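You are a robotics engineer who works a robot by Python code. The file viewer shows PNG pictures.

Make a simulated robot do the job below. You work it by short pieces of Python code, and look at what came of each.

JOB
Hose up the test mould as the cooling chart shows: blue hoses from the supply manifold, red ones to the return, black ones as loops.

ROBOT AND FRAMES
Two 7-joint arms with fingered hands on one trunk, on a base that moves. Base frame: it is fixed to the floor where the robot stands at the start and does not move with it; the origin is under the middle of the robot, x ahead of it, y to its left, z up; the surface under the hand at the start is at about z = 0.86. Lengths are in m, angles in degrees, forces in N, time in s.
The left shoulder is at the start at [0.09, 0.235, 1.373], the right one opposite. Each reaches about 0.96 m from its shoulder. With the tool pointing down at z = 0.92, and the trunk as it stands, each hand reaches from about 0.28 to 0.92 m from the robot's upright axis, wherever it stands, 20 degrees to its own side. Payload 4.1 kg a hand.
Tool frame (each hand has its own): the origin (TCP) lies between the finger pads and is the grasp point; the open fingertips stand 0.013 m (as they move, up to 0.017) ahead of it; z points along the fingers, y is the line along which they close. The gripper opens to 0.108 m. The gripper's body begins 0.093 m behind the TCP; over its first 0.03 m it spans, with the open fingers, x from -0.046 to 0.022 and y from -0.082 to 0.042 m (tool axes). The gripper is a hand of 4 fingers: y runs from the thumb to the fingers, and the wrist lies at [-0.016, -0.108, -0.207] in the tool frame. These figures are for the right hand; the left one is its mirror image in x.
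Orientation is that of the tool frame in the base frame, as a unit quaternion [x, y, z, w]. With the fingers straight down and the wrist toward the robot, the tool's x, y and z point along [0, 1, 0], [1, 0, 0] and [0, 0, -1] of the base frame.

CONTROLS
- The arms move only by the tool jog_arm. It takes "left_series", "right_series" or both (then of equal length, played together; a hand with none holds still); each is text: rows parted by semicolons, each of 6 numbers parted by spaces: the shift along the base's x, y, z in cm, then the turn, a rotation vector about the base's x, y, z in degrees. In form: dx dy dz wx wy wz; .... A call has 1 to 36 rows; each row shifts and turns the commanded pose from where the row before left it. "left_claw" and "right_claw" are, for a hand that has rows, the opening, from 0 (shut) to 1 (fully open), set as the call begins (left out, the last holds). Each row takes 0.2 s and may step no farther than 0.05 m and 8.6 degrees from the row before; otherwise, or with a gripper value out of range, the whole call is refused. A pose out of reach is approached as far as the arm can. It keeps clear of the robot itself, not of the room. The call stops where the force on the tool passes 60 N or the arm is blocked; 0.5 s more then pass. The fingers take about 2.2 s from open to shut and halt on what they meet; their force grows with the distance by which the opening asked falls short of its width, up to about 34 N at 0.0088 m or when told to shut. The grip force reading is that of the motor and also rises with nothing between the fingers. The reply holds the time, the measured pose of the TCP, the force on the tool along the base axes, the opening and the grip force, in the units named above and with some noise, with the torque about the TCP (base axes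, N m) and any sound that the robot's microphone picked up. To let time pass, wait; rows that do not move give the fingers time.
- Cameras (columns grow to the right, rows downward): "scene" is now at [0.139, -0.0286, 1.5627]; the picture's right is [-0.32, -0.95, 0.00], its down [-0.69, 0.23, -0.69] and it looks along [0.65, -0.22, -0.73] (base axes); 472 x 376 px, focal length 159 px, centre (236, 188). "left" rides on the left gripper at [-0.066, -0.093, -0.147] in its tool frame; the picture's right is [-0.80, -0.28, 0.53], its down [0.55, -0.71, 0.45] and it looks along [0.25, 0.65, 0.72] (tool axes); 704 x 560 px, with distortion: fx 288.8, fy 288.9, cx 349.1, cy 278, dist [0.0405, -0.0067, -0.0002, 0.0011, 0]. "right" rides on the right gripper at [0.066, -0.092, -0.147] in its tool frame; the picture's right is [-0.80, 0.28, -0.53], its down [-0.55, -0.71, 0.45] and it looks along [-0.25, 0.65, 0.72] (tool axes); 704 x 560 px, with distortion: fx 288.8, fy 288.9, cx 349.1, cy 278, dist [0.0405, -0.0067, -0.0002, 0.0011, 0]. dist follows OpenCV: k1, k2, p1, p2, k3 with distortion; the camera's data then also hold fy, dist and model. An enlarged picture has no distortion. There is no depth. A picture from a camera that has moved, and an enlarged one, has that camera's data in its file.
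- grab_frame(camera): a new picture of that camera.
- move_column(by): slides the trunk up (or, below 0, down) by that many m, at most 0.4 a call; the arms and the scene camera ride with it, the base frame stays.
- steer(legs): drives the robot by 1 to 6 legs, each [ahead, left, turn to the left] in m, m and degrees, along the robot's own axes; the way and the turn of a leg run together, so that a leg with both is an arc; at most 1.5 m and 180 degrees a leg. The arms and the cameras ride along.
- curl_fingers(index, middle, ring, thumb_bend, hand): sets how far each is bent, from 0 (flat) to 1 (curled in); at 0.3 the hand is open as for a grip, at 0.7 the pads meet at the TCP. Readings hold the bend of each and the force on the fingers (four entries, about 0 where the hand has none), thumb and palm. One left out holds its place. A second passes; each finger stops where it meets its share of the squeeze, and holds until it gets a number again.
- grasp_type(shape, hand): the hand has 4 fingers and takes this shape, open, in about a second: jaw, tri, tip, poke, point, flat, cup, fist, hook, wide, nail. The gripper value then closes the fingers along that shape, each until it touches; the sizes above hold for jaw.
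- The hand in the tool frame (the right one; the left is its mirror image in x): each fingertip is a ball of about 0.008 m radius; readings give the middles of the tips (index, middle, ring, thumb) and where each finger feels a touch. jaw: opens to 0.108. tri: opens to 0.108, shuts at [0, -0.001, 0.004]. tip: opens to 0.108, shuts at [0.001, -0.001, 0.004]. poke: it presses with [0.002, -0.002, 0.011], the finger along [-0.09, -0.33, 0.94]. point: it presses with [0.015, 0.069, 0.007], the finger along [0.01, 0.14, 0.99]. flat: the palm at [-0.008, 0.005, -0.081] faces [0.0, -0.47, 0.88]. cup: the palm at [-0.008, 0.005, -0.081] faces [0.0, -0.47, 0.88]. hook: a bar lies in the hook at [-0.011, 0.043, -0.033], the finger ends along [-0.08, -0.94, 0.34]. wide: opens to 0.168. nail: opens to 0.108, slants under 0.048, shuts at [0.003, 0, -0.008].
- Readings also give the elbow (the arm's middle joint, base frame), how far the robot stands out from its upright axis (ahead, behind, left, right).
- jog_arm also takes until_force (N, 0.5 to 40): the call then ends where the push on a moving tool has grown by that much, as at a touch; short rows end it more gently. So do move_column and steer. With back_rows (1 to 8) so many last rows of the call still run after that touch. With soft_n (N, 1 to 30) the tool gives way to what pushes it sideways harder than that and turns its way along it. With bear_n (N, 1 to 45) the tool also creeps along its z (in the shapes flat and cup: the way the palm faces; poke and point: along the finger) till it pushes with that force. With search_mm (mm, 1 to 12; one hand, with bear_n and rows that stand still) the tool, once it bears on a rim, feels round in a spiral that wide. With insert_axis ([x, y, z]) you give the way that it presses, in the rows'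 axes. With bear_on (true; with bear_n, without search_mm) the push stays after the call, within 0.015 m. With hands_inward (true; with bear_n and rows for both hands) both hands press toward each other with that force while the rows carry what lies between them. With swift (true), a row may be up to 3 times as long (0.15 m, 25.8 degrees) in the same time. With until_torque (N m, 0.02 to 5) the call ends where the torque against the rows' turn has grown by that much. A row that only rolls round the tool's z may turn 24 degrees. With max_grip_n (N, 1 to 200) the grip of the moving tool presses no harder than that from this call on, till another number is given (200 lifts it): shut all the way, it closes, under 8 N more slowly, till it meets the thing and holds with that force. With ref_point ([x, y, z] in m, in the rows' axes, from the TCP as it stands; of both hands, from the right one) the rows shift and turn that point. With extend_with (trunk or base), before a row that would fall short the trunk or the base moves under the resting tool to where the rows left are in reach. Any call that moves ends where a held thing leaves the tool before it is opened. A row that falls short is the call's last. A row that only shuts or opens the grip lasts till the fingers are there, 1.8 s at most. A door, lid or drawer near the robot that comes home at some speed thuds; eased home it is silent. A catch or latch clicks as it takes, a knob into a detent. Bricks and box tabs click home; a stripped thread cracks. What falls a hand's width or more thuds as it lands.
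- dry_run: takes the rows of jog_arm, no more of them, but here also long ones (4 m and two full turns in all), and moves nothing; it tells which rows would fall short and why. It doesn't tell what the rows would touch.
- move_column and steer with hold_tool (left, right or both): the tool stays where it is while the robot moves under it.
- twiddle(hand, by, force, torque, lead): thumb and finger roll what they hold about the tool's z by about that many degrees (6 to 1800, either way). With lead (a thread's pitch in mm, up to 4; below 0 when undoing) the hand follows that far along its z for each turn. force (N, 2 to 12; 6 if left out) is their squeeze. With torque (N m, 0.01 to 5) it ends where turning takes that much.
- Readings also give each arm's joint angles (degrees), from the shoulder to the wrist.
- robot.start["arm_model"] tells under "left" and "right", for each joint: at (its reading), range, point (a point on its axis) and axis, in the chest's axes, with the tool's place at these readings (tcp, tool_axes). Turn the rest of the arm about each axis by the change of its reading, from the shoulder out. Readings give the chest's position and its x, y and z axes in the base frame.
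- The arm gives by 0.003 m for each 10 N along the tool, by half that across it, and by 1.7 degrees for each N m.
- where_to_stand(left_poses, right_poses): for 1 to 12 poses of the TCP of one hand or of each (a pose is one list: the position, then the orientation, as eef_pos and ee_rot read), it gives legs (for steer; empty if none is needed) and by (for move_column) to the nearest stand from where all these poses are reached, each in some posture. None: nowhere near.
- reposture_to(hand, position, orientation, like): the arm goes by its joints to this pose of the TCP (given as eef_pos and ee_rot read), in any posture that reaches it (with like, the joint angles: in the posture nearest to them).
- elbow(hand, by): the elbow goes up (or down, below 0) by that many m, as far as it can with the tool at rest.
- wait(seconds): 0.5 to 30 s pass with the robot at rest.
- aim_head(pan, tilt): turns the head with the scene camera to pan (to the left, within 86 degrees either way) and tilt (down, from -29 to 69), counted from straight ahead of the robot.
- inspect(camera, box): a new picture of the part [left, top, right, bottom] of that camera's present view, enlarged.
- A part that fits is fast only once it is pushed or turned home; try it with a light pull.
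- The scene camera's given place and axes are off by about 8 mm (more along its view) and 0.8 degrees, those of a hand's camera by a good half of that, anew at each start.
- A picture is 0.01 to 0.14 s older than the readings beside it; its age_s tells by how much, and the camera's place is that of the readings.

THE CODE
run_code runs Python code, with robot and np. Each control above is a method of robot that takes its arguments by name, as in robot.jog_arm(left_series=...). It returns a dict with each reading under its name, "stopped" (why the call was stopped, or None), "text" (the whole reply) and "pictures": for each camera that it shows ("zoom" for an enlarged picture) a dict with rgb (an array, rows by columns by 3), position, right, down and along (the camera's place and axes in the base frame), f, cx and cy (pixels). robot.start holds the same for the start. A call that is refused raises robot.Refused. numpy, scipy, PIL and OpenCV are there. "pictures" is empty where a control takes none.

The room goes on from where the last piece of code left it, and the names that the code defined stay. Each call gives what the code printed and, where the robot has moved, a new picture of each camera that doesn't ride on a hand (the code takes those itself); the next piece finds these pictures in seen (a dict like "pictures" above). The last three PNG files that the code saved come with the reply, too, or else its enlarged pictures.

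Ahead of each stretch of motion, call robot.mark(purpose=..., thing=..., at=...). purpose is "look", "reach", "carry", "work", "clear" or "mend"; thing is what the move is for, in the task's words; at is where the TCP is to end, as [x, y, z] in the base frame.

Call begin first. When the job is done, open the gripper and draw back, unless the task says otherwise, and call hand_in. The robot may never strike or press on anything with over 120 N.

Request:
begin()

```text
The code runs in /workdir/runs/start0.
time: 0.0
left_eef_pos: [0.6366, 0.1864, 1.2633]
left_ee_rot: [0.707, 0.707, 0.0, -0.001]
left_force: [0.0, 0.0, -0.3]
left_wrist_torque: [-0.01, 0.05, 0.01]
left_gripper_width: 0.1076
left_grasp_force: 0.1
left_shape: jaw
left_bend: [0.3, 0.3, 0.3, 0.3]
left_finger forces: [0.1, 0.1, 0.0, 0.0, 0.0, 0.0]
left_fingertips: [[-0.0091, 0.0603, 0.0044], [0.0102, 0.0606, 0.0041], [0.0287, 0.0618, 0.0006], [0.0069, -0.0614, 0.0023]]
left_joint angles: [68.0, 59.3, -48.7, 124.4, 58.4, -93.9, 72.4]
left_elbow: [0.3766, 0.493, 1.3565]
right_eef_pos: [0.5703, -0.3618, 1.2365]
right_ee_rot: [0.707, 0.707, 0.0, 0.0]
right_force: [-0.2, 0.0, -0.2]
right_wrist_torque: [-0.01, 0.01, -0.02]
right_gripper_width: 0.1078
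right_grasp_force: 0.2
right_shape: jaw
right_bend: [0.3, 0.3, 0.3, 0.3]
right_finger forces: [0.0, 0.1, 0.0, 0.0, 0.0, 0.0]
right_fingertips: [[0.0088, 0.0611, 0.0044], [-0.0107, 0.0619, 0.0044], [-0.0283, 0.0618, -0.0002], [-0.0075, -0.061, 0.001]]
right_joint angles: [32.2, 59.3, -5.3, 131.4, 56.4, -103.5, 46.2]
right_elbow: [0.2607, -0.5479, 1.2226]
trunk travel left (down, up): [-0.866, 0.074]
robot x, y, heading: [-0.0011, 0.0027, -0.2]
stands out: [0.718, 0.289, 0.566, 0.633]
chest position: [0.0041, -0.0015, 1.3589]
chest axes: [[1.0, 0.0, -0.0039], [0.0, 1.0, 0.0005], [0.0039, -0.0005, 1.0]]
head pan, tilt: [-18.5, 46.4]
at 0 s; pictures: scene
```

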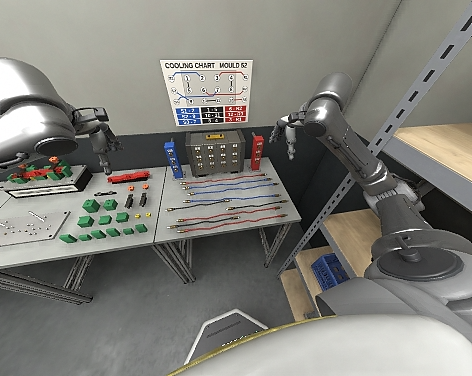

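```python
from PIL import Image
print(robot.start.keys())
print({k:v for k,v in robot.start['pictures']['scene'].items() if k!='rgb'})
r=robot.inspect(camera='scene',box=[155,52,260,132])
Image.fromarray(r['pictures']['zoom']['rgb']).save('chart.png')
print({k:(v if k!='rgb' else v.shape) for k,v in r['pictures']['zoom'].items()})
r=robot.inspect(camera='scene',box=[160,120,275,190])
Image.fromarray(r['pictures']['zoom']['rgb']).save('mould.png')
r=robot.inspect(camera='scene',box=[150,150,305,250])
Image.fromarray(r['pictures']['zoom']['rgb']).save('hoses.png')
print(robot.start['arm_model'])
```

```text
dict_keys(['stopped', 'text', 'time', 'left_eef_pos', 'left_ee_rot', 'left_force', 'left_wrist_torque', 'left_gripper_width', 'left_grasp_force', 'left_shape', 'left_bend', 'left_finger forces', 'left_fingertips', 'left_joint angles', 'left_elbow', 'right_eef_pos', 'right_ee_rot', 'right_force', 'right_wrist_torque', 'right_gripper_width', 'right_grasp_force', 'right_shape', 'right_bend', 'right_finger forces', 'right_fingertips', 'right_joint angles', 'right_elbow', 'trunk travel left (down, up)', 'robot x, y, heading', 'stands out', 'chest position', 'chest axes', 'head pan, tilt', 'pictures', 'arm_model'])
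{'position': array([ 0.139 , -0.0286,  1.5627]), 'right': array([-3.172e-01, -9.484e-01,  7.000e-04]), 'down': array([-0.689 ,  0.2299, -0.6873]), 'along': array([ 0.6516, -0.2185, -0.7264]), 'f': 158.8, 'cx': 236.0, 'cy': 188.0, 'age_s': 0.031}
{'position': array([ 0.139 , -0.0286,  1.5627]), 'right': array([-3.172e-01, -9.484e-01,  7.000e-04]), 'down': array([-0.689 ,  0.2299, -0.6873]), 'along': array([ 0.6516, -0.2185, -0.7264]), 'f': 713.9, 'cx': 364.1, 'cy': 619.5, 'age_s': 0.031, 'rgb': (376, 472, 3)}
{'left': {'at': [68.03, 59.26, -48.65, 124.45, 58.42, -93.92, 72.4], 'range': [[-66.0, 170.0], [-23.0, 147.0], [-147.0, 147.0], [2.0, 144.0], [-164.0, 164.0], [-115.0, 115.0], [-172.0, 172.0]], 'point': [[0.0647, 0.1664, 0.0005], [0.0848, 0.236, 0.0135], [0.1639, 0.3189, 0.0061], [0.3709, 0.4917, -0.0037], [0.4225, 0.3983, 0.0241], [0.5164, 0.2046, 0.1153], [0.5498, 0.2046, 0.0716]], 'axis': [[0.0012, -0.9555, -0.295], [0.3706, -0.2736, 0.8876], [-0.6886, -0.7222, 0.065], [0.1335, -0.2143, -0.9676], [-0.1982, 0.9508, -0.238], [-0.7573, -0.3027, -0.5787], [-0.6072, 0.0003, 0.7945]], 'slides': [False, False, False, False, False, False, False], 'tcp': [0.626, 0.1883, -0.0909], 'tool_axes': [[-0.0001, 1.0, -0.0004], [1.0, 0.0001, 0.0068], [0.0068, -0.0004, -1.0]]}, 'right': {'at': [32.18, 59.33, -5.34, 131.4, 56.36, -103.49, 46.22], 'range': [[-66.0, 170.0], [-23.0, 147.0], [-147.0, 147.0], [2.0, 144.0], [-164.0, 164.0], [-115.0, 115.0], [-172.0, 172.0]], 'point': [[0.0647, -0.1649, 0.0006], [0.0762, -0.2375, 0.0039], [0.1218, -0.3325, -0.0419], [0.2556, -0.5475, -0.1351], [0.3248, -0.4886, -0.0727], [0.4505, -0.3761, 0.089], [0.4839, -0.3761, 0.0453]], 'axis': [[-0.0012, -0.9552, 0.296], [-0.8444, -0.1576, -0.512], [0.3965, -0.8266, -0.3994], [-0.2802, -0.5232, 0.8049],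 [0.3936, 0.7021, 0.5934], [0.5737, -0.6919, 0.4382], [0.6066, -0.0005, -0.795]], 'slides': [False, False, False, False, False, False, False], 'tcp': [0.56, -0.36, -0.1173], 'tool_axes': [[0.0003, 1.0, -0.0003], [1.0, -0.0003, 0.006], [0.006, -0.0003, -1.0]]}}
at 0 s; pictures: chart.png, mould.png, hoses.png
```

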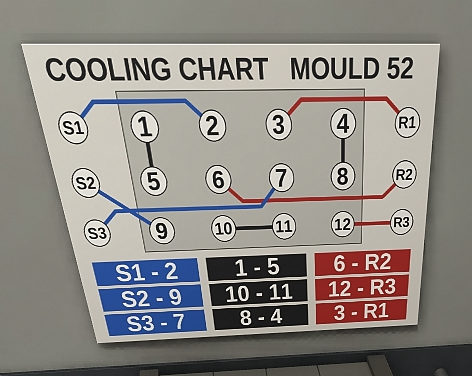

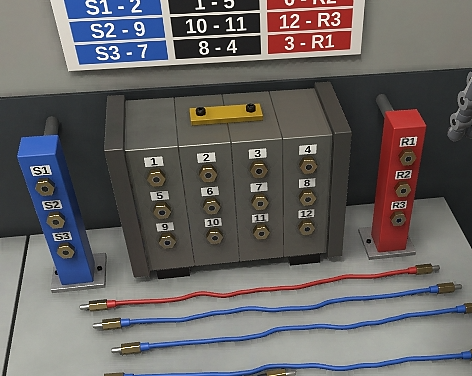

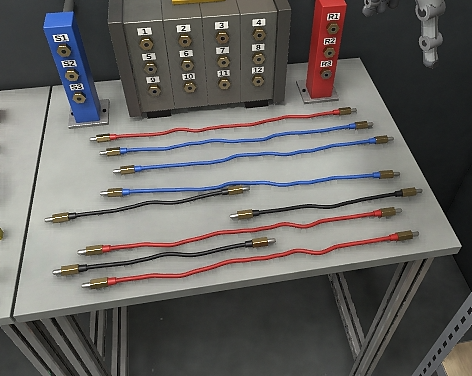

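```python
import cv2
def save(p,name,s=2):
    im=Image.fromarray(p['rgb']); 
    if s!=1: im=im.resize((int(im.width*s),int(im.height*s)),Image.LANCZOS)
    im.save(name)
def zoom(cam,box,name=None,s=2):
    r=robot.inspect(camera=cam,box=list(box)); p=r['pictures']['zoom']
    if name: save(p,name,s)
    return p
z1=zoom('scene',[160,172,238,234],'z1.png')
z2=zoom('scene',[225,165,303,227],'z2.png')
z3=zoom('scene',[185,128,250,180],'z3.png')
```

```text
at 0 s; pictures: z1.png, z2.png, z3.png
```

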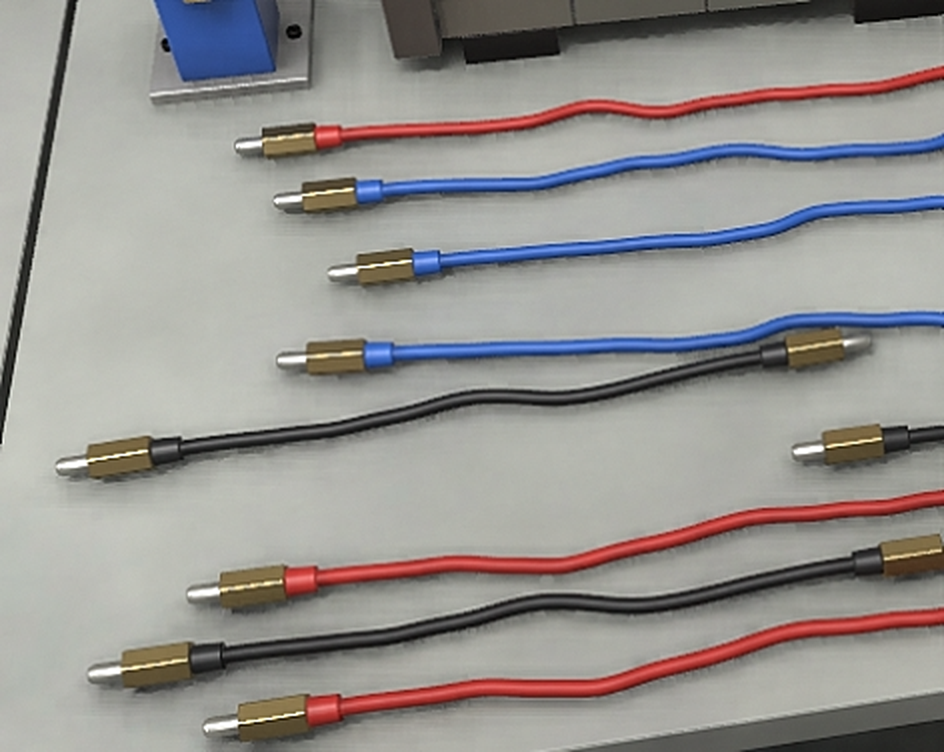

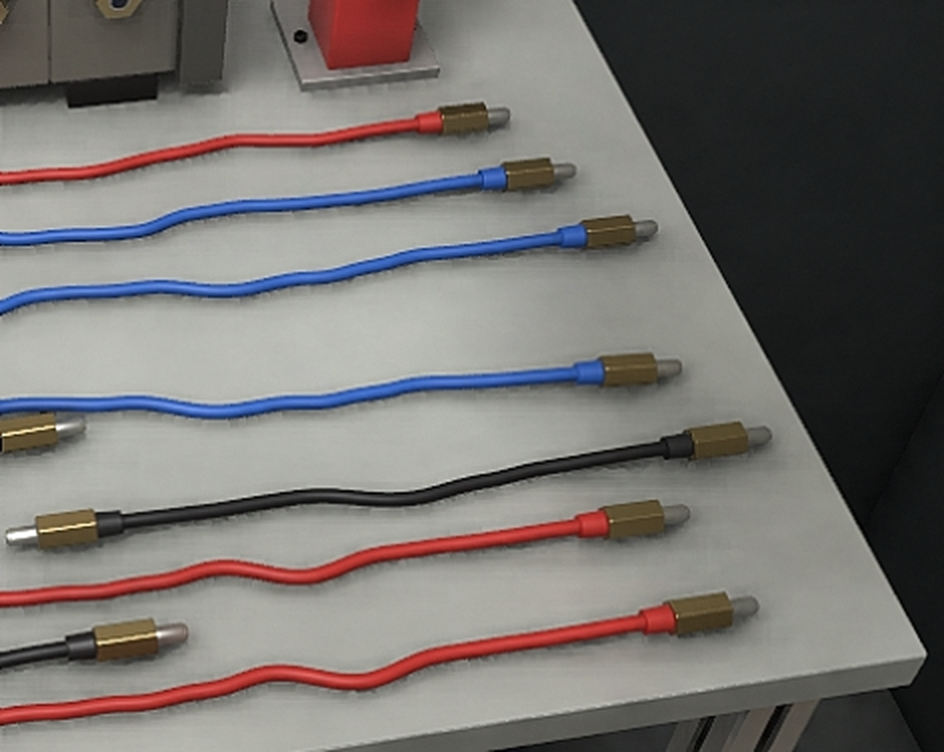

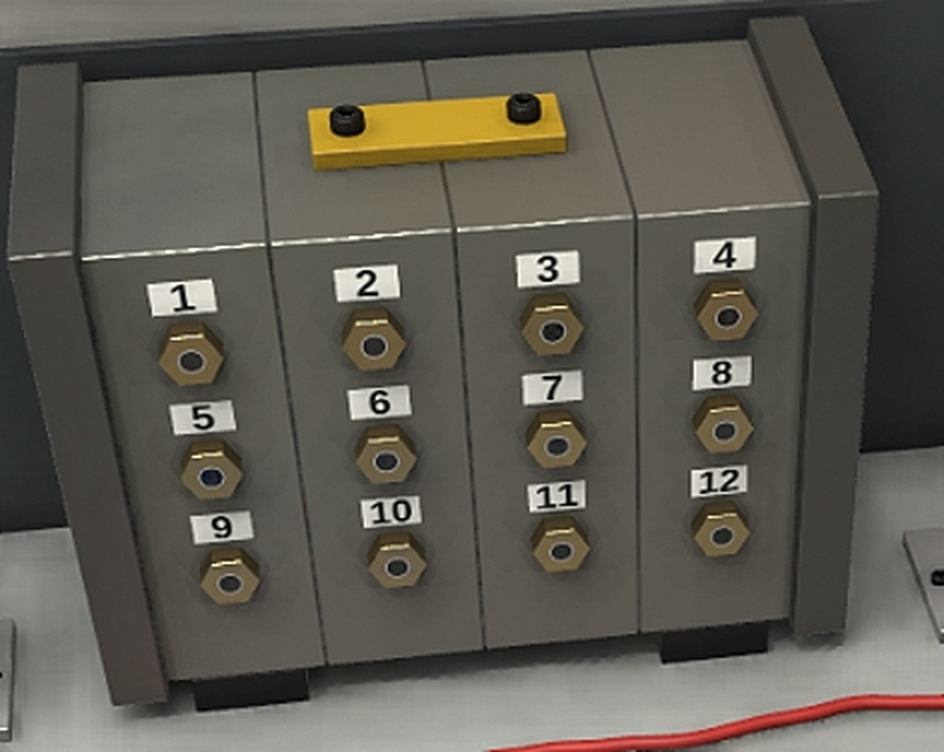

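```python
pl=robot.grab_frame(camera='left')['pictures']['left']; pr=robot.grab_frame(camera='right')['pictures']['right']
save(pl,'l.png',1.5); save(pr,'r.png',1.5)
for p in (pl,pr): print({k:(v if k!='rgb' else v.shape) for k,v in p.items()})
save(robot.start['pictures']['scene'],'s.png',2.5)
```

```text
{'position': array([0.543 , 0.1198, 1.4089]), 'right': array([-0.2845, -0.7985, -0.5306]), 'down': array([-0.7066,  0.5486, -0.4468]), 'along': array([ 0.6478,  0.2478, -0.7204]), 'f': 288.8, 'cx': 349.1, 'cy': 278.0, 'fy': 288.9, 'dist': array([ 0.0405, -0.0067, -0.0002,  0.0011,  0.    ]), 'model': 'radial', 'age_s': 0.034, 'rgb': (560, 704, 3)}
{'position': array([ 0.4769, -0.2933,  1.3839]), 'right': array([ 0.2844, -0.7985,  0.5306]), 'down': array([-0.7063, -0.5487, -0.4473]), 'along': array([ 0.6482, -0.2474, -0.7201]), 'f': 288.8, 'cx': 349.1, 'cy': 278.0, 'fy': 288.9, 'dist': array([ 0.0405, -0.0067, -0.0002,  0.0011,  0.    ]), 'model': 'radial', 'age_s': 0.028, 'rgb': (560, 704, 3)}
at 0 s; pictures: l.png, r.png, s.png
```

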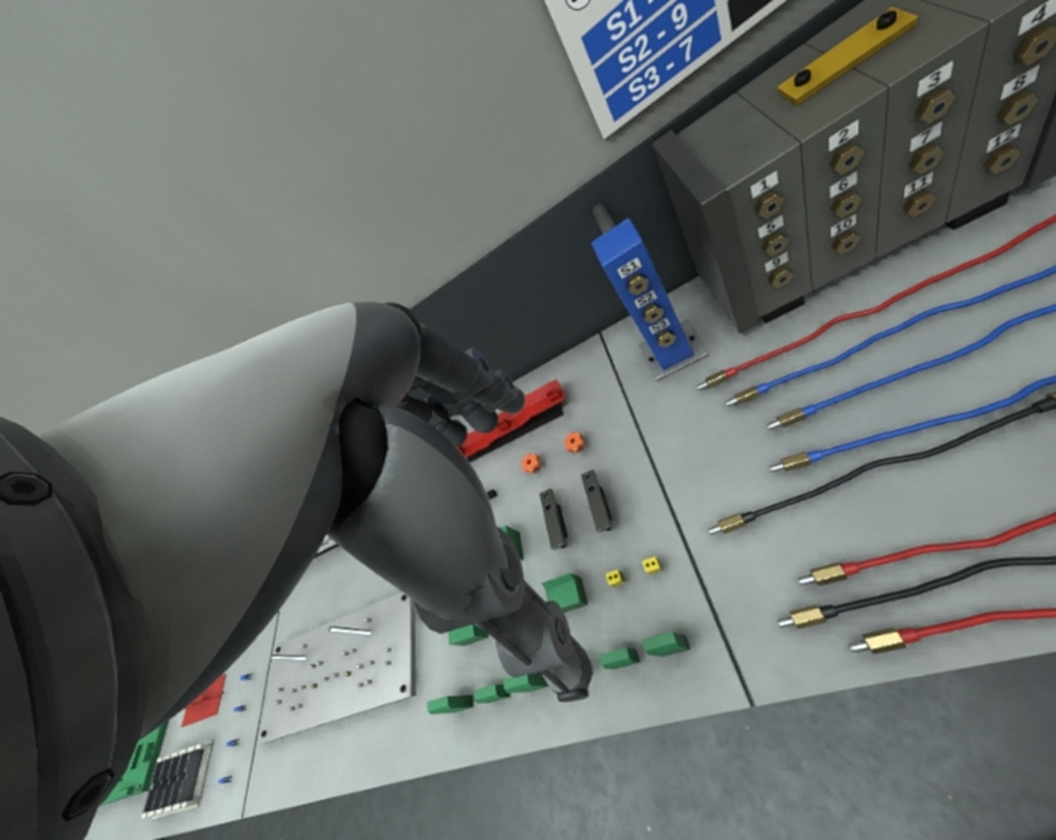

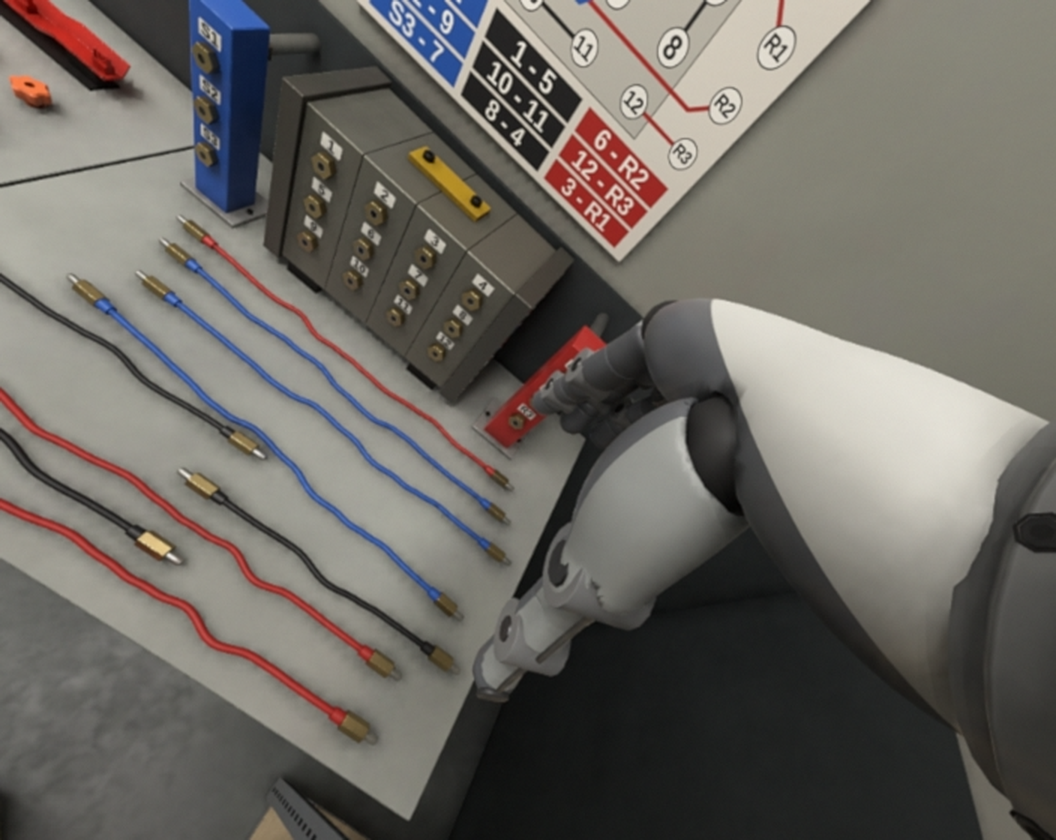

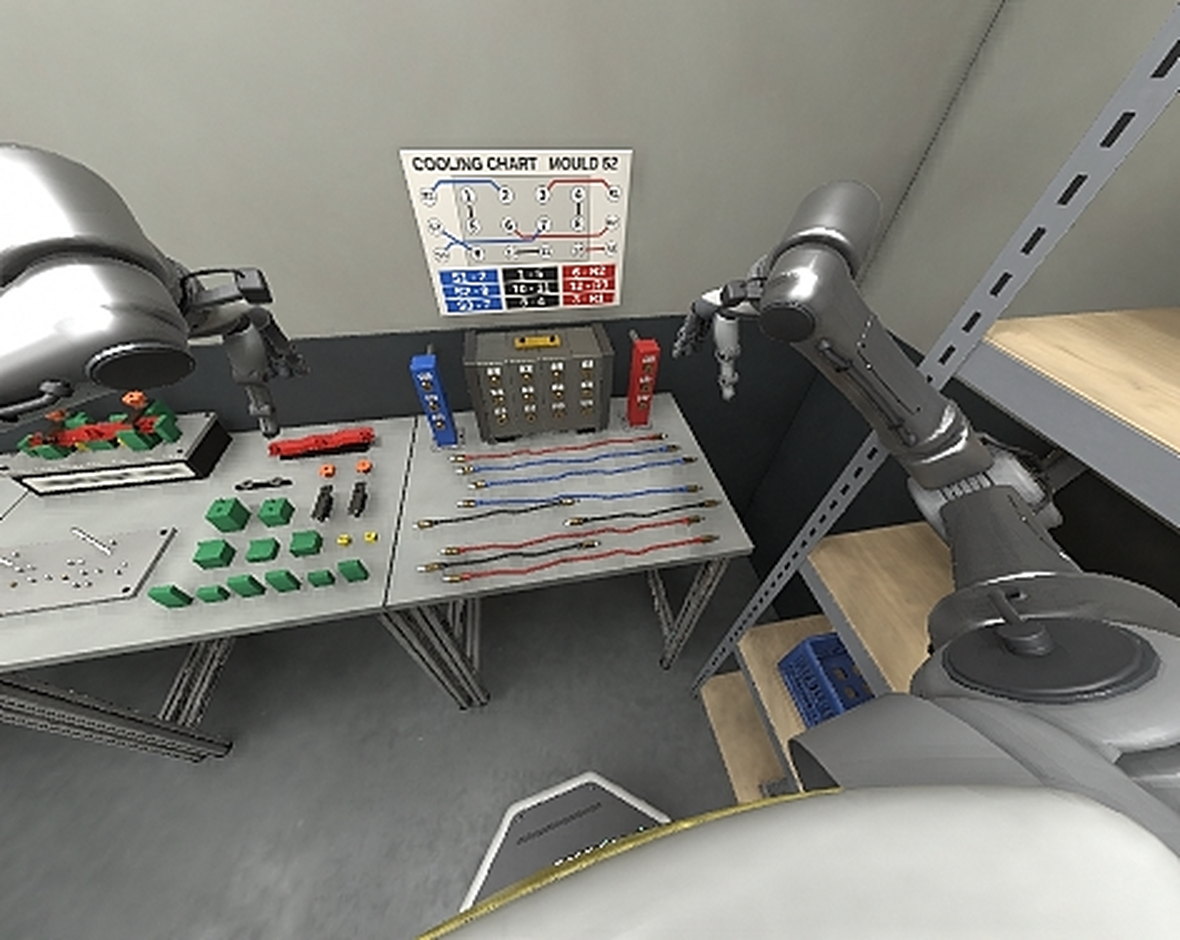

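```python
def ray(p,u,v):
    if 'dist' in p and p.get('dist') is not None and np.any(np.array(p['dist'])!=0):
        K=np.array([[p['f'],0,p['cx']],[0,p.get('fy',p['f']),p['cy']],[0,0,1.]])
        x,y=cv2.undistortPoints(np.array([[[u,v]]],float),K,np.array(p['dist'],float))[0,0]
    else:
        x=(u-p['cx'])/p['f']; y=(v-p['cy'])/p.get('fy',p['f'])
    d=np.array(p['right'])*x+np.array(p['down'])*y+np.array(p['along'])
    return np.array(p['position'],float),d/np.linalg.norm(d)
def proj(p,X):
    X=np.atleast_2d(X)-np.array(p['position'])
    x=X@p['right']/(X@p['along']); y=X@p['down']/(X@p['along'])
    if 'dist' in p and p.get('dist') is not None:
        k1,k2,p1,p2,k3=p['dist']; r2=x*x+y*y; s=1+k1*r2+k2*r2**2+k3*r2**3
        x,y=x*s+2*p1*x*y+p2*(r2+2*x*x), y*s+p1*(r2+2*y*y)+2*p2*x*y
    return np.stack([p['f']*x+p['cx'],p.get('fy',p['f'])*y+p['cy']],-1).squeeze()
def onz(p,u,v,z):
    o,d=ray(p,u,v); return o+d*(z-o[2])/d[2]
def tri(rays):
    A=np.zeros((3,3));b=np.zeros(3)
    for o,d in rays:
        M=np.eye(3)-np.outer(d,d);A+=M;b+=M@o
    X=np.linalg.solve(A,b)
    return X,[float(np.linalg.norm((np.eye(3)-np.outer(d,d))@(X-o))) for o,d in rays]
np.set_printoptions(precision=4,suppress=True,linewidth=160)
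zl=zoom('left',[400,10,704,252],'zl.png',1.5)
zr=zoom('right',[110,10,410,310],'zr.png',1.5)
zs=zoom('scene',[160,120,275,190],'zs.png',2)
for p in (zl,zr,zs): print({k:(v if k!='rgb' else v.shape) for k,v in p.items()})
```

```text
{'position': array([0.543 , 0.1198, 1.4089]), 'right': array([-0.2845, -0.7985, -0.5306]), 'down': array([-0.7066,  0.5486, -0.4468]), 'along': array([ 0.6478,  0.2478, -0.7204]), 'f': 691.1, 'cx': -112.5, 'cy': 622.3, 'age_s': 0.034, 'rgb': (563, 704, 3)}
{'position': array([ 0.4769, -0.2933,  1.3839]), 'right': array([ 0.2844, -0.7985,  0.5306]), 'down': array([-0.7063, -0.5487, -0.4473]), 'along': array([ 0.6482, -0.2474, -0.7201]), 'f': 557.2, 'cx': 519.3, 'cy': 501.6, 'age_s': 0.028, 'rgb': (563, 704, 3)}
{'position': array([ 0.139 , -0.0286,  1.5627]), 'right': array([-0.3172, -0.9484,  0.0007]), 'down': array([-0.689 ,  0.2299, -0.6873]), 'along': array([ 0.6516, -0.2185, -0.7264]), 'f': 651.8, 'cx': 311.9, 'cy': 323.4, 'age_s': 0.031, 'rgb': (376, 472, 3)}
at 0 s; pictures: zl.png, zr.png, zs.png
```

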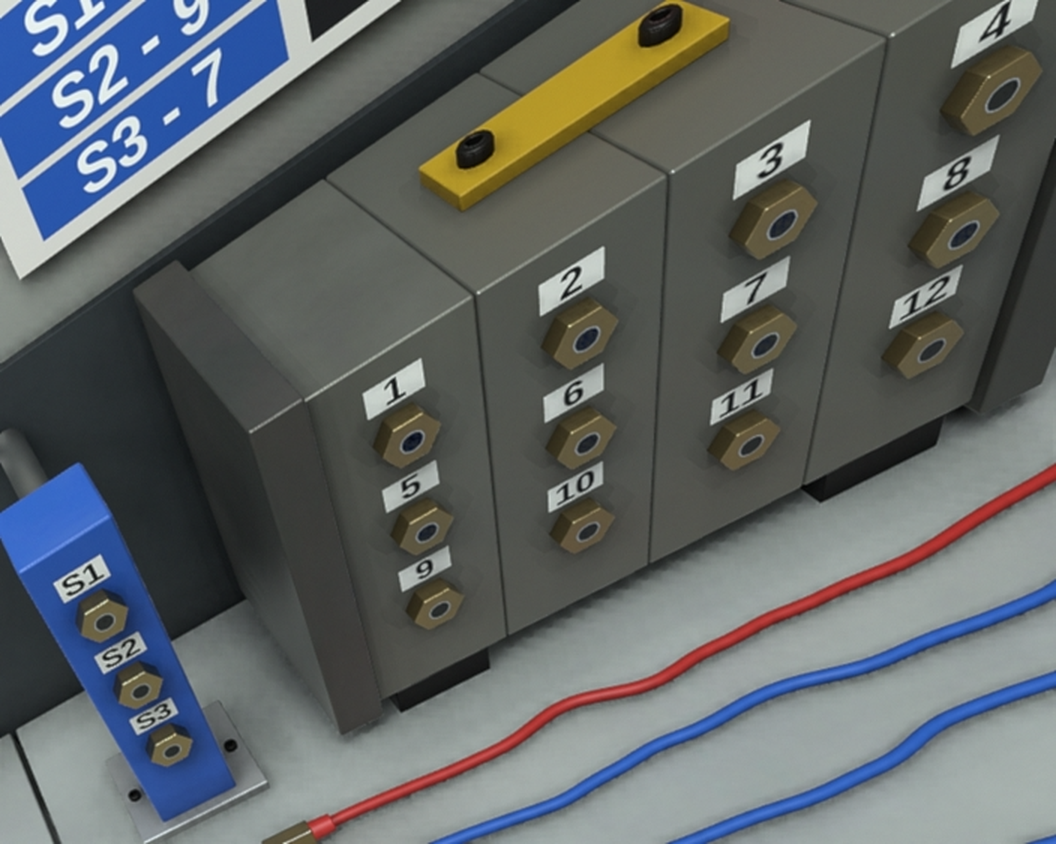

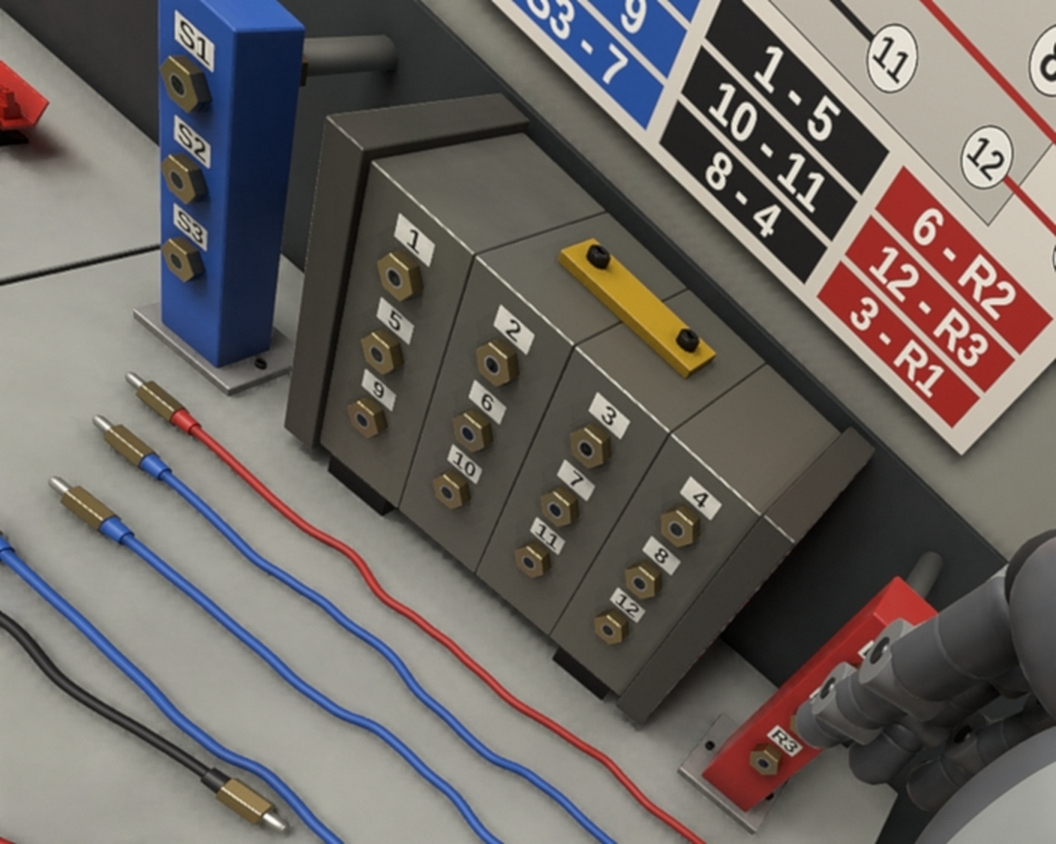

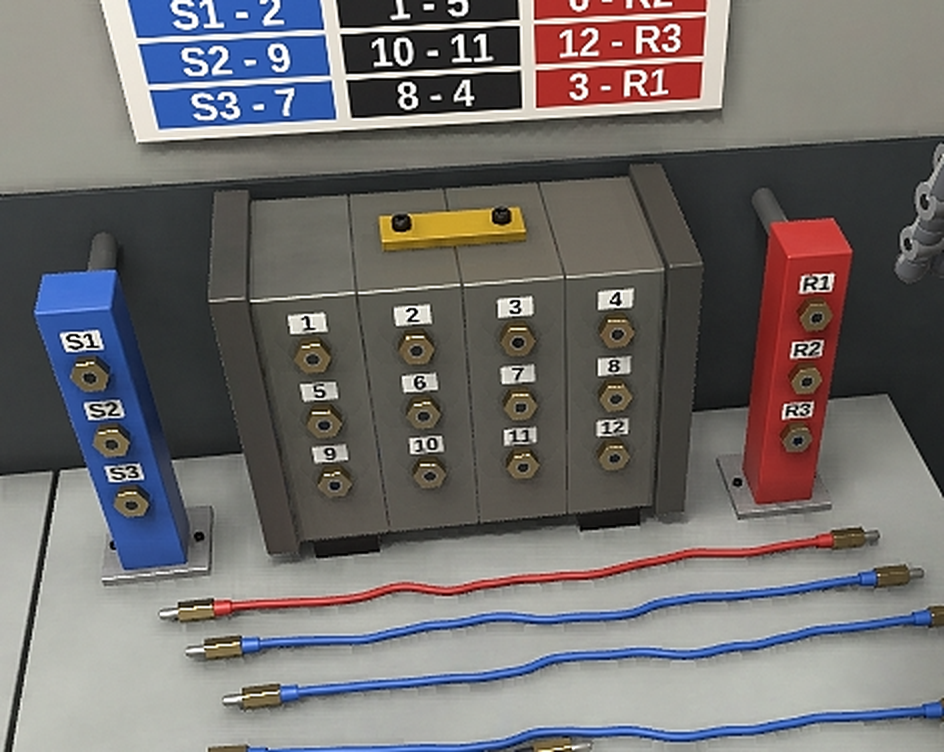

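```python
L={'1':(413,441),'2':(587,339),'3':(782,225),'4':(1002,95),'5':(428,532),'6':(589,443),'7':(765,344),'8':(963,235),'9':(440,609),'10':(588,531),'11':(752,445),'12':(932,349),'S1':(104,621),'S2':(141,691),'S3':(172,750)}
R={'1':(394,278),'2':(492,366),'3':(586,448),'4':(677,528),'5':(376,354),'6':(468,432),'7':(556,510),'8':(640,583),'9':(362,419),'10':(447,492),'11':(530,562),'12':(609,629),'S1':(177,84),'S2':(177,179),'S3':(177,260),'R3':(764,762)}
S={'1':(312,359),'2':(416,351),'3':(517,343),'4':(618,334),'5':(324,425),'6':(423,416),'7':(520,407),'8':(616,399),'9':(334,485),'10':(430,476),'11':(523,467),'12':(614,458),'S1':(89,378),'S2':(111,444),'S3':(131,505),'R1':(817,317),'R2':(807,382),'R3':(797,440)}
def px(t,s): return ((t[0]+.5)/s-.5,(t[1]+.5)/s-.5)
P0={}
for k in S:
    rs=[ray(zs,*px(S[k],2))]
    if k in L: rs.append(ray(zl,*px(L[k],1.5)))
    if k in R: rs.append(ray(zr,*px(R[k],1.5)))
    if len(rs)>1:
        X,e=tri(rs); P0[k]=X; print(k,X,np.round(e,4), tri(rs[1:])[0] if len(rs)>2 else '')
```

```text
1 [ 0.9148 -0.0797  1.0492] [0.0149 0.0074 0.0086] [ 0.9139 -0.0877  1.046 ]
2 [ 0.9037 -0.1487  1.0493] [0.0143 0.0065 0.0088] [ 0.9035 -0.1568  1.046 ]
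3 [ 0.8921 -0.2169  1.0503] [0.0137 0.0058 0.0089] [ 0.8925 -0.2253  1.0471]
4 [ 0.8809 -0.2858  1.0512] [0.0126 0.0047 0.0087] [ 0.8822 -0.2944  1.0479]
5 [ 0.9142 -0.0794  0.995 ] [0.0155 0.0075 0.009 ] [ 0.9136 -0.0877  0.9915]
6 [ 0.9029 -0.1482  0.9961] [0.0151 0.0069 0.0092] [ 0.9029 -0.1568  0.9927]
7 [ 0.8927 -0.2172  0.9958] [0.0149 0.006  0.0097] [ 0.8935 -0.2263  0.9917]
8 [ 0.881  -0.2855  0.9965] [0.0139 0.005  0.0096] [ 0.8827 -0.2949  0.9923]
9 [ 0.9148 -0.0791  0.9405] [0.0167 0.008  0.0097] [ 0.9143 -0.088   0.9368]
10 [ 0.9037 -0.1482  0.9408] [0.0158 0.007  0.0097] [ 0.904  -0.1571  0.9368]
11 [ 0.8925 -0.2171  0.9416] [0.0157 0.0063 0.0101] [ 0.8936 -0.2266  0.9371]
12 [ 0.8811 -0.2851  0.9431] [0.0153 0.0055 0.0104] [ 0.883  -0.2954  0.9381]
S1 [0.9395 0.0645 1.0475] [0.0161 0.0092 0.0079] [0.9366 0.056  1.0451]
S2 [0.9391 0.0643 0.9929] [0.0171 0.0095 0.0084] [0.9365 0.0555 0.9902]
S3 [0.9395 0.0644 0.9379] [0.0179 0.0098 0.009 ] [0.937  0.0551 0.9355]
R3 [ 0.9141 -0.4489  0.8889] [0.0097 0.0097]
at 0 s; pictures: none, as the robot has not moved
```

```python
ps=robot.start['pictures']['scene']
for n,(u,v),z in [('tableFR',(753,548),.86),('tableFmid',(385,603),.86),('tableBR',(672,393),.86),('tableBmid',(416,416),.86),('postfoot',(697,692),0),('basefront',(590,772),0.2),('basefront',(590,772),0.4),('leg',(668,668),0),('leg',(486,705),0)]:
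    print(n,onz(ps,u/2.5,v/2.5,z))
print(onz(pr,410/1.5,818/1.5,.86), onz(pl,750/1.5,706/1.5,.86),onz(pl,601/1.5,334/1.5,.86))
print(tri([ray(ps,753/2.5,548/2.5),ray(pr,410/1.5,818/1.5)]),tri([ray(ps,385/2.5,603/2.5),ray(pl,750/1.5,706/1.5)]))
a=zoom('left',[500,360,640,450],'a.png',1.5)
b=zoom('right',[80,290,170,390],'b.png',1.5)
c=zoom('scene',[260,100,472,340],'c.png',2.5)
```

```text
tableFR [ 0.454  -0.4878  0.86  ]
tableFmid [0.5682 0.2271 0.86  ]
tableBR [ 0.9919 -0.5725  0.86  ]
tableBmid [1.1204 0.1555 0.86  ]
postfoot [ 0.3934 -0.5148  0.    ]
basefront [ 0.2781 -0.0762  0.2   ]
basefront [ 0.2576 -0.0692  0.4   ]
leg [ 0.4981 -0.4528  0.    ]
leg [0.5896 0.2003 0.    ]
[ 0.4521 -0.5167  0.86  ] [0.5616 0.2048 0.86  ] [1.0938 0.1206 0.86  ]
(array([ 0.4566, -0.5092,  0.8481]), [0.012548520552747062, 0.012548520552746894]) (array([0.5578, 0.2104, 0.881 ]), [0.009272874045749054, 0.009272874045749098])
at 0 s; pictures: a.png, b.png, c.png
```

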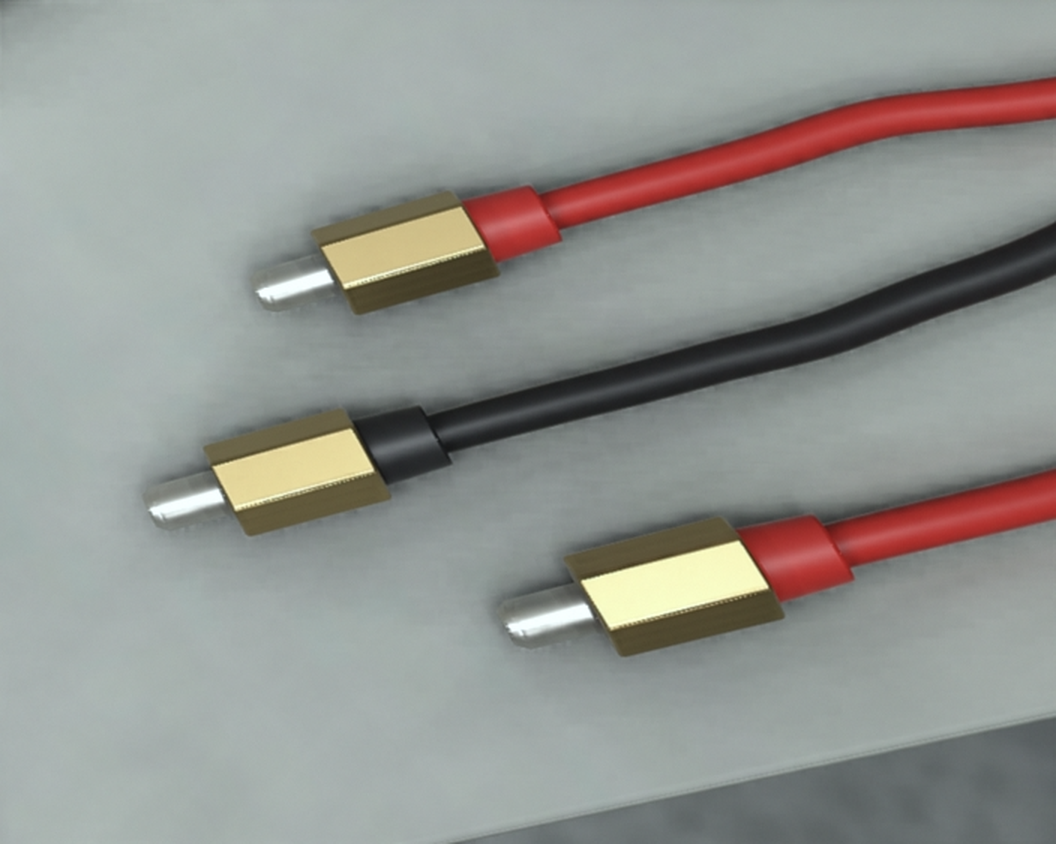

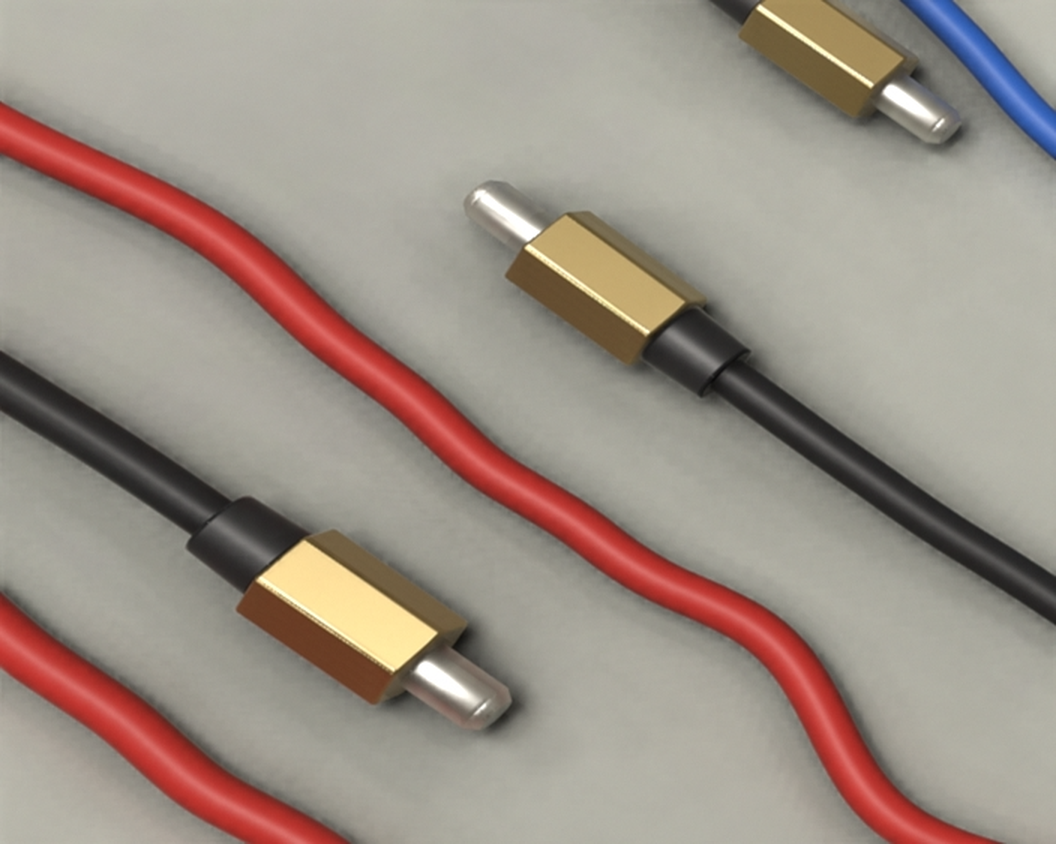

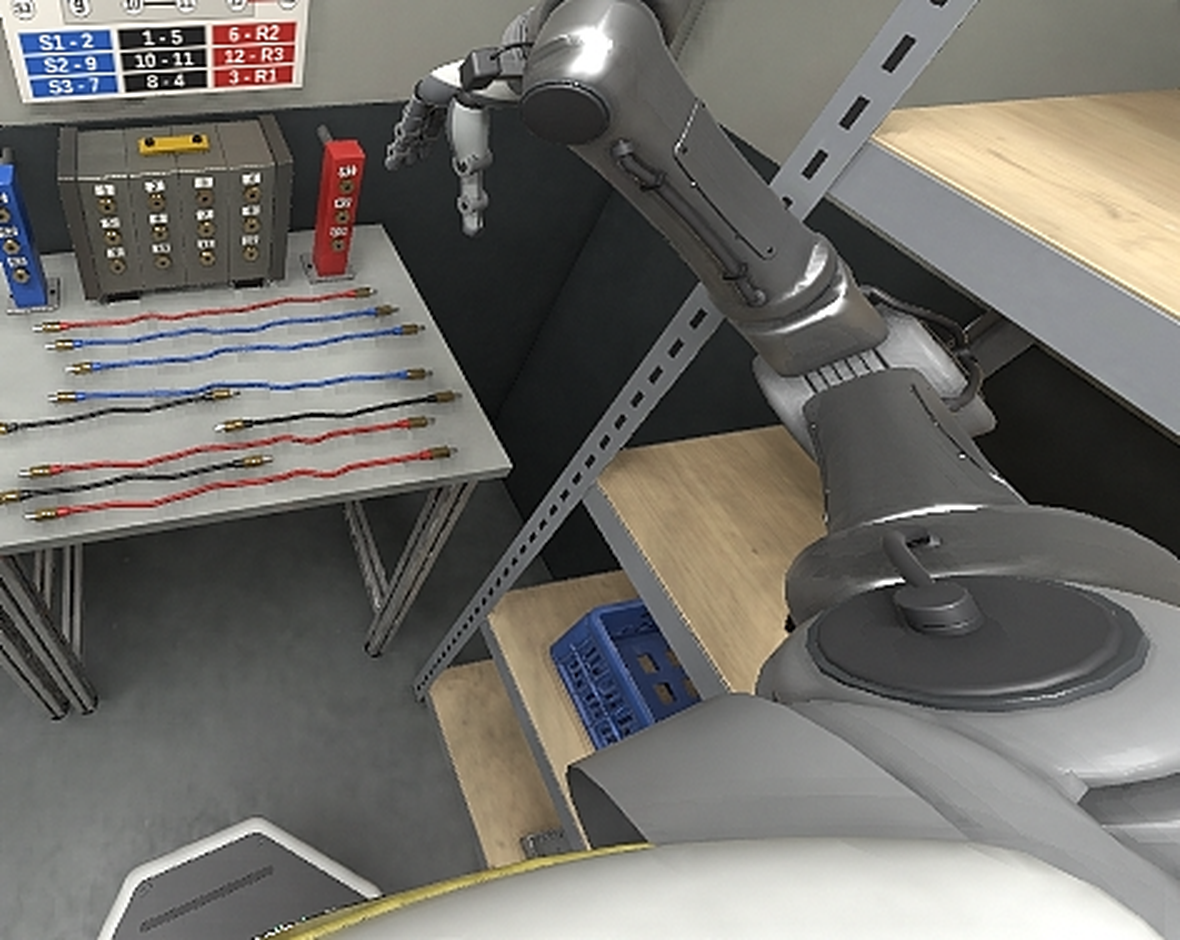

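```python
from scipy.spatial.transform import Rotation as Rot
from scipy.optimize import least_squares
AM=robot.start['arm_model']
def fk(side,q):
    m=AM[side]; Rm=np.eye(3); t=np.zeros(3); pts=[]
    for i in range(7):
        a=np.array(m['axis'][i]); a=a/np.linalg.norm(a); p=np.array(m['point'][i])
        pts.append(Rm@p+t)
        Ri=Rot.from_rotvec(a*np.radians(q[i]-m['at'][i])).as_matrix()
        t=Rm@(p-Ri@p)+t; Rm=Rm@Ri
    return Rm@np.array(m['tcp'])+t, Rm@np.array(m['tool_axes']).T, np.array(pts)
print(fk('right',[0,0,0,0,0,0,0]))
# shelf boards
o,d=ray(c,425/2.5,692/2.5); foot=o+d*(0-o[2])/d[2]; print(foot); D=np.linalg.norm((foot-o)[:2])
for (u,v),(u2,v2) in [((483,620),(560,830)),((590,480),(725,690)),((870,140),(1180,320))]:
    o,d=ray(c,u/2.5,v/2.5); X=o+d*D/np.linalg.norm(d[:2]); Y=onz(c,u2/2.5,v2/2.5,X[2]); print(X,Y,np.degrees(np.arctan2(*(X-Y)[[1,0]])))
o,d=ray(c,830/2.5,195/2.5); print('beam bottom',o+d*D/np.linalg.norm(d[:2]))
print(proj(c,np.array(robot.start['right_elbow']))*2.5)
r=robot.dry_run(right_series='5 10 -10 0 0 0')
print(r['text']); print(r.keys())
# plug dims
zt=.8675
for p,pts in [(a,[(500,622),(594,603),(768,566),(838,548)]),(a,[(145,508),(228,490),(370,453),(440,435)]),(b,[(505,712),(420,672),(270,568),(210,530)])]:
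    X=[onz(p,u/1.5,v/1.5,zt) for u,v in pts]; print([round(np.linalg.norm(X[i+1]-X[i]),4) for i in range(3)],X[1])
print(np.linalg.norm(onz(a,566/1.5,560/1.5,zt)-onz(a,622/1.5,657/1.5,zt)))
print(np.linalg.norm(onz(a,548/1.5,590/1.5,zt)-onz(a,560/1.5,640/1.5,zt)))
```

```text
(array([ 0.0303, -0.2879, -0.9428]), array([[ 0.0001,  0.8009, -0.5988],
       [ 1.    , -0.0002, -0.0002],
       [-0.0003, -0.5988, -0.8009]]), array([[ 0.0647, -0.1649,  0.0006],
       [ 0.0647, -0.2385,  0.0007],
       [ 0.0652, -0.2386, -0.1142],
       [ 0.0977, -0.2387, -0.3821],
       [ 0.0666, -0.2388, -0.4878],
       [ 0.0675, -0.304 , -0.7122],
       [ 0.0677, -0.304 , -0.7672]]))
[ 0.3933 -0.5189  0.    ]
[ 0.3853 -0.5229  0.4633] [ 0.1032 -0.4668  0.4633] -11.26596597165026
[ 0.3814 -0.5248  0.9221] [ 0.1563 -0.4951  0.9221] -7.523794392570968
[ 0.3695 -0.5305  1.359 ] [ 0.1996 -0.5063  1.359 ] -8.125126814174488
beam bottom [ 0.3683 -0.531   1.3178]
[897.3334 387.9015]
every row is in reach
right fingertips at the last pose, as now bent (base frame): [[0.679, -0.252, 1.134], [0.68, -0.271, 1.134], [0.68, -0.289, 1.138], [0.557, -0.268, 1.136]]
dict_keys(['stopped', 'text', 'every row is in reach', 'right fingertips at the last pose, as now bent (base frame)', 'pictures'])
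[np.float64(0.0149), np.float64(0.0267), np.float64(0.0106)] [0.5712 0.0845 0.8675]
[np.float64(0.0149), np.float64(0.0252), np.float64(0.012)] [0.6084 0.125  0.8675]
[np.float64(0.0139), np.float64(0.0277), np.float64(0.0105)] [ 0.5572 -0.2038  0.8675]
0.015531291162005067
0.007829934349839295
at 0 s; pictures: scene
```

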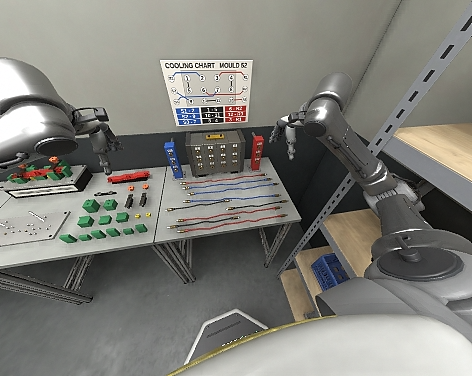

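```python
psi=np.radians(-8.7)
def axes(psi): return np.array([np.cos(psi),np.sin(psi),0]),np.array([-np.sin(psi),np.cos(psi),0]),np.array([0,0,1.])
U,W,Z=axes(psi)
def uw(X): X=np.array(X); return np.stack([X@U,X@W,X[...,2]],-1)
def xyz(u,w,z): return u*U+w*W+z*Z
PORT={k:v.copy() for k,v in P0.items()}
c0=np.array([0.898,-0.191,0.992])
for i in range(12): PORT[str(i+1)]=c0+W*(0.105-0.07*(i%4))+Z*(0.055-0.055*(i//4))
for i in range(3):
    PORT['S%d'%(i+1)]=c0+W*0.25+Z*(0.055-0.055*i); PORT['R%d'%(i+1)]=c0-W*0.25+Z*(0.055-0.055*i)
def warp(p,X0,e1,e2,half,ppm,half2=None):
    n=int(half*ppm); m=int((half2 or half)*ppm)
    gx,gy=np.meshgrid(np.arange(-n,n+1)/ppm,np.arange(-m,m+1)/ppm)
    X=X0+gx[...,None]*e1+gy[...,None]*e2
    q=proj(p,X.reshape(-1,3)).reshape(gx.shape+(2,)).astype(np.float32)
    return cv2.remap(p['rgb'],q[...,0],q[...,1],cv2.INTER_CUBIC,borderValue=0)
def find_port(p,X,search=0.012,ppm=4000):
    half=search+0.013
    im=warp(p,X,-W,-Z,half,ppm); f=im.astype(float)+4
    yel=((f[...,0]+f[...,1])/2-f[...,2])/f.sum(-1)*3
    n=int(0.011*ppm); g=np.hypot(*np.meshgrid(np.arange(-n,n+1),np.arange(-n,n+1)))/ppm
    T=np.where(g<0.0055,-1.,0)/np.sum(g<0.0055)+np.where((g>=0.0055)&(g<0.0085),1.,0)/np.sum((g>=0.0055)&(g<0.0085))
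    s=cv2.filter2D(np.clip(yel,0.05,0.45),-1,T); N=im.shape[0]//2; k=int(search*ppm)
    ss=s[N-k:N+k+1,N-k:N+k+1]; j,i=np.unravel_index(np.argmax(ss),ss.shape)
    m=ss>ss.max()-0.01*abs(ss.max())-1e-9; jj,ii=np.nonzero(m); ok=np.hypot(jj-j,ii-i)<8; j,i=jj[ok].mean(),ii[ok].mean()
    Xn=X-W*(i-k)/ppm-Z*(j-k)/ppm
    vis=im.copy(); cv2.circle(vis,(int(round((N+i-k)*16)),int(round((N+j-k)*16))),int(0.0055*ppm*16),(0,255,0),1,cv2.LINE_AA,4)
    return Xn,float(ss.max()),vis
def sheet(ims,name,cols=6):
    h=max(i.shape[0] for i in ims); w=max(i.shape[1] for i in ims); rows=(len(ims)+cols-1)//cols
    S_=np.zeros((rows*h,cols*w,3),np.uint8)
    for n,i in enumerate(ims): S_[n//cols*h:n//cols*h+i.shape[0],n%cols*w:n%cols*w+i.shape[1]]=i
    Image.fromarray(S_).save(name)
ims=[]
for p,D_,s_ in ((zl,L,1.5),(zr,R,1.5),(zs,S,2)):
    for k in list(D_)[:6]:
        o,d=ray(p,*px(D_[k],s_)); X=o+d*((PORT[k]-o)@U)/(d@U)
        Xn,sc,v=find_port(p,X); ims.append(v); print(k,round(sc,3),uw(Xn-X)*1000)
sheet(ims,'sh.png')
for k in P0: print(k,uw(P0[k]))
```

```text
1 0.246 [0.     0.4167 0.0833]
2 0.257 [0.    0.375 0.125]
3 0.262 [-0.     0.125  0.375]
4 0.287 [-0.     0.125  0.125]
5 0.207 [-0.     0.625  0.25 ]
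6 0.252 [0.    0.875 0.375]
1 0.272 [-0.    0.15  0.05]
2 0.271 [-0.      0.2917  0.4583]
3 0.257 [ 0.  -0.1 -0.7]
4 0.271 [ 0.      0.     -1.3214]
5 0.229 [-0.    -0.375  0.25 ]
6 0.216 [ 0.     -0.0714 -1.25  ]
1 0.23 [ 0.    -0.125  0.   ]
2 0.226 [ 0.    -0.125  0.5  ]
3 0.204 [ 0.   -0.45  0.85]
4 0.19 [-0.     0.625  0.375]
5 0.22 [-0.      0.1667  0.3611]
6 0.168 [0.     0.     0.4286]
1 [0.9164 0.0596 1.0492]
2 [ 0.9158 -0.0103  1.0493]
3 [ 0.9146 -0.0795  1.0503]
4 [ 0.914  -0.1493  1.0512]
5 [0.9157 0.0598 0.995 ]
6 [ 0.9149 -0.01    0.9961]
7 [ 0.9153 -0.0797  0.9958]
8 [ 0.9141 -0.1489  0.9965]
9 [0.9162 0.0602 0.9405]
10 [ 0.9157 -0.0098  0.9408]
11 [ 0.9151 -0.0796  0.9416]
12 [ 0.914  -0.1485  0.9431]
S1 [0.9189 0.2058 1.0475]
S2 [0.9186 0.2056 0.9929]
S3 [0.9189 0.2058 0.9379]
R3 [ 0.9715 -0.3054  0.8889]
at 0 s; pictures: sh.png
```

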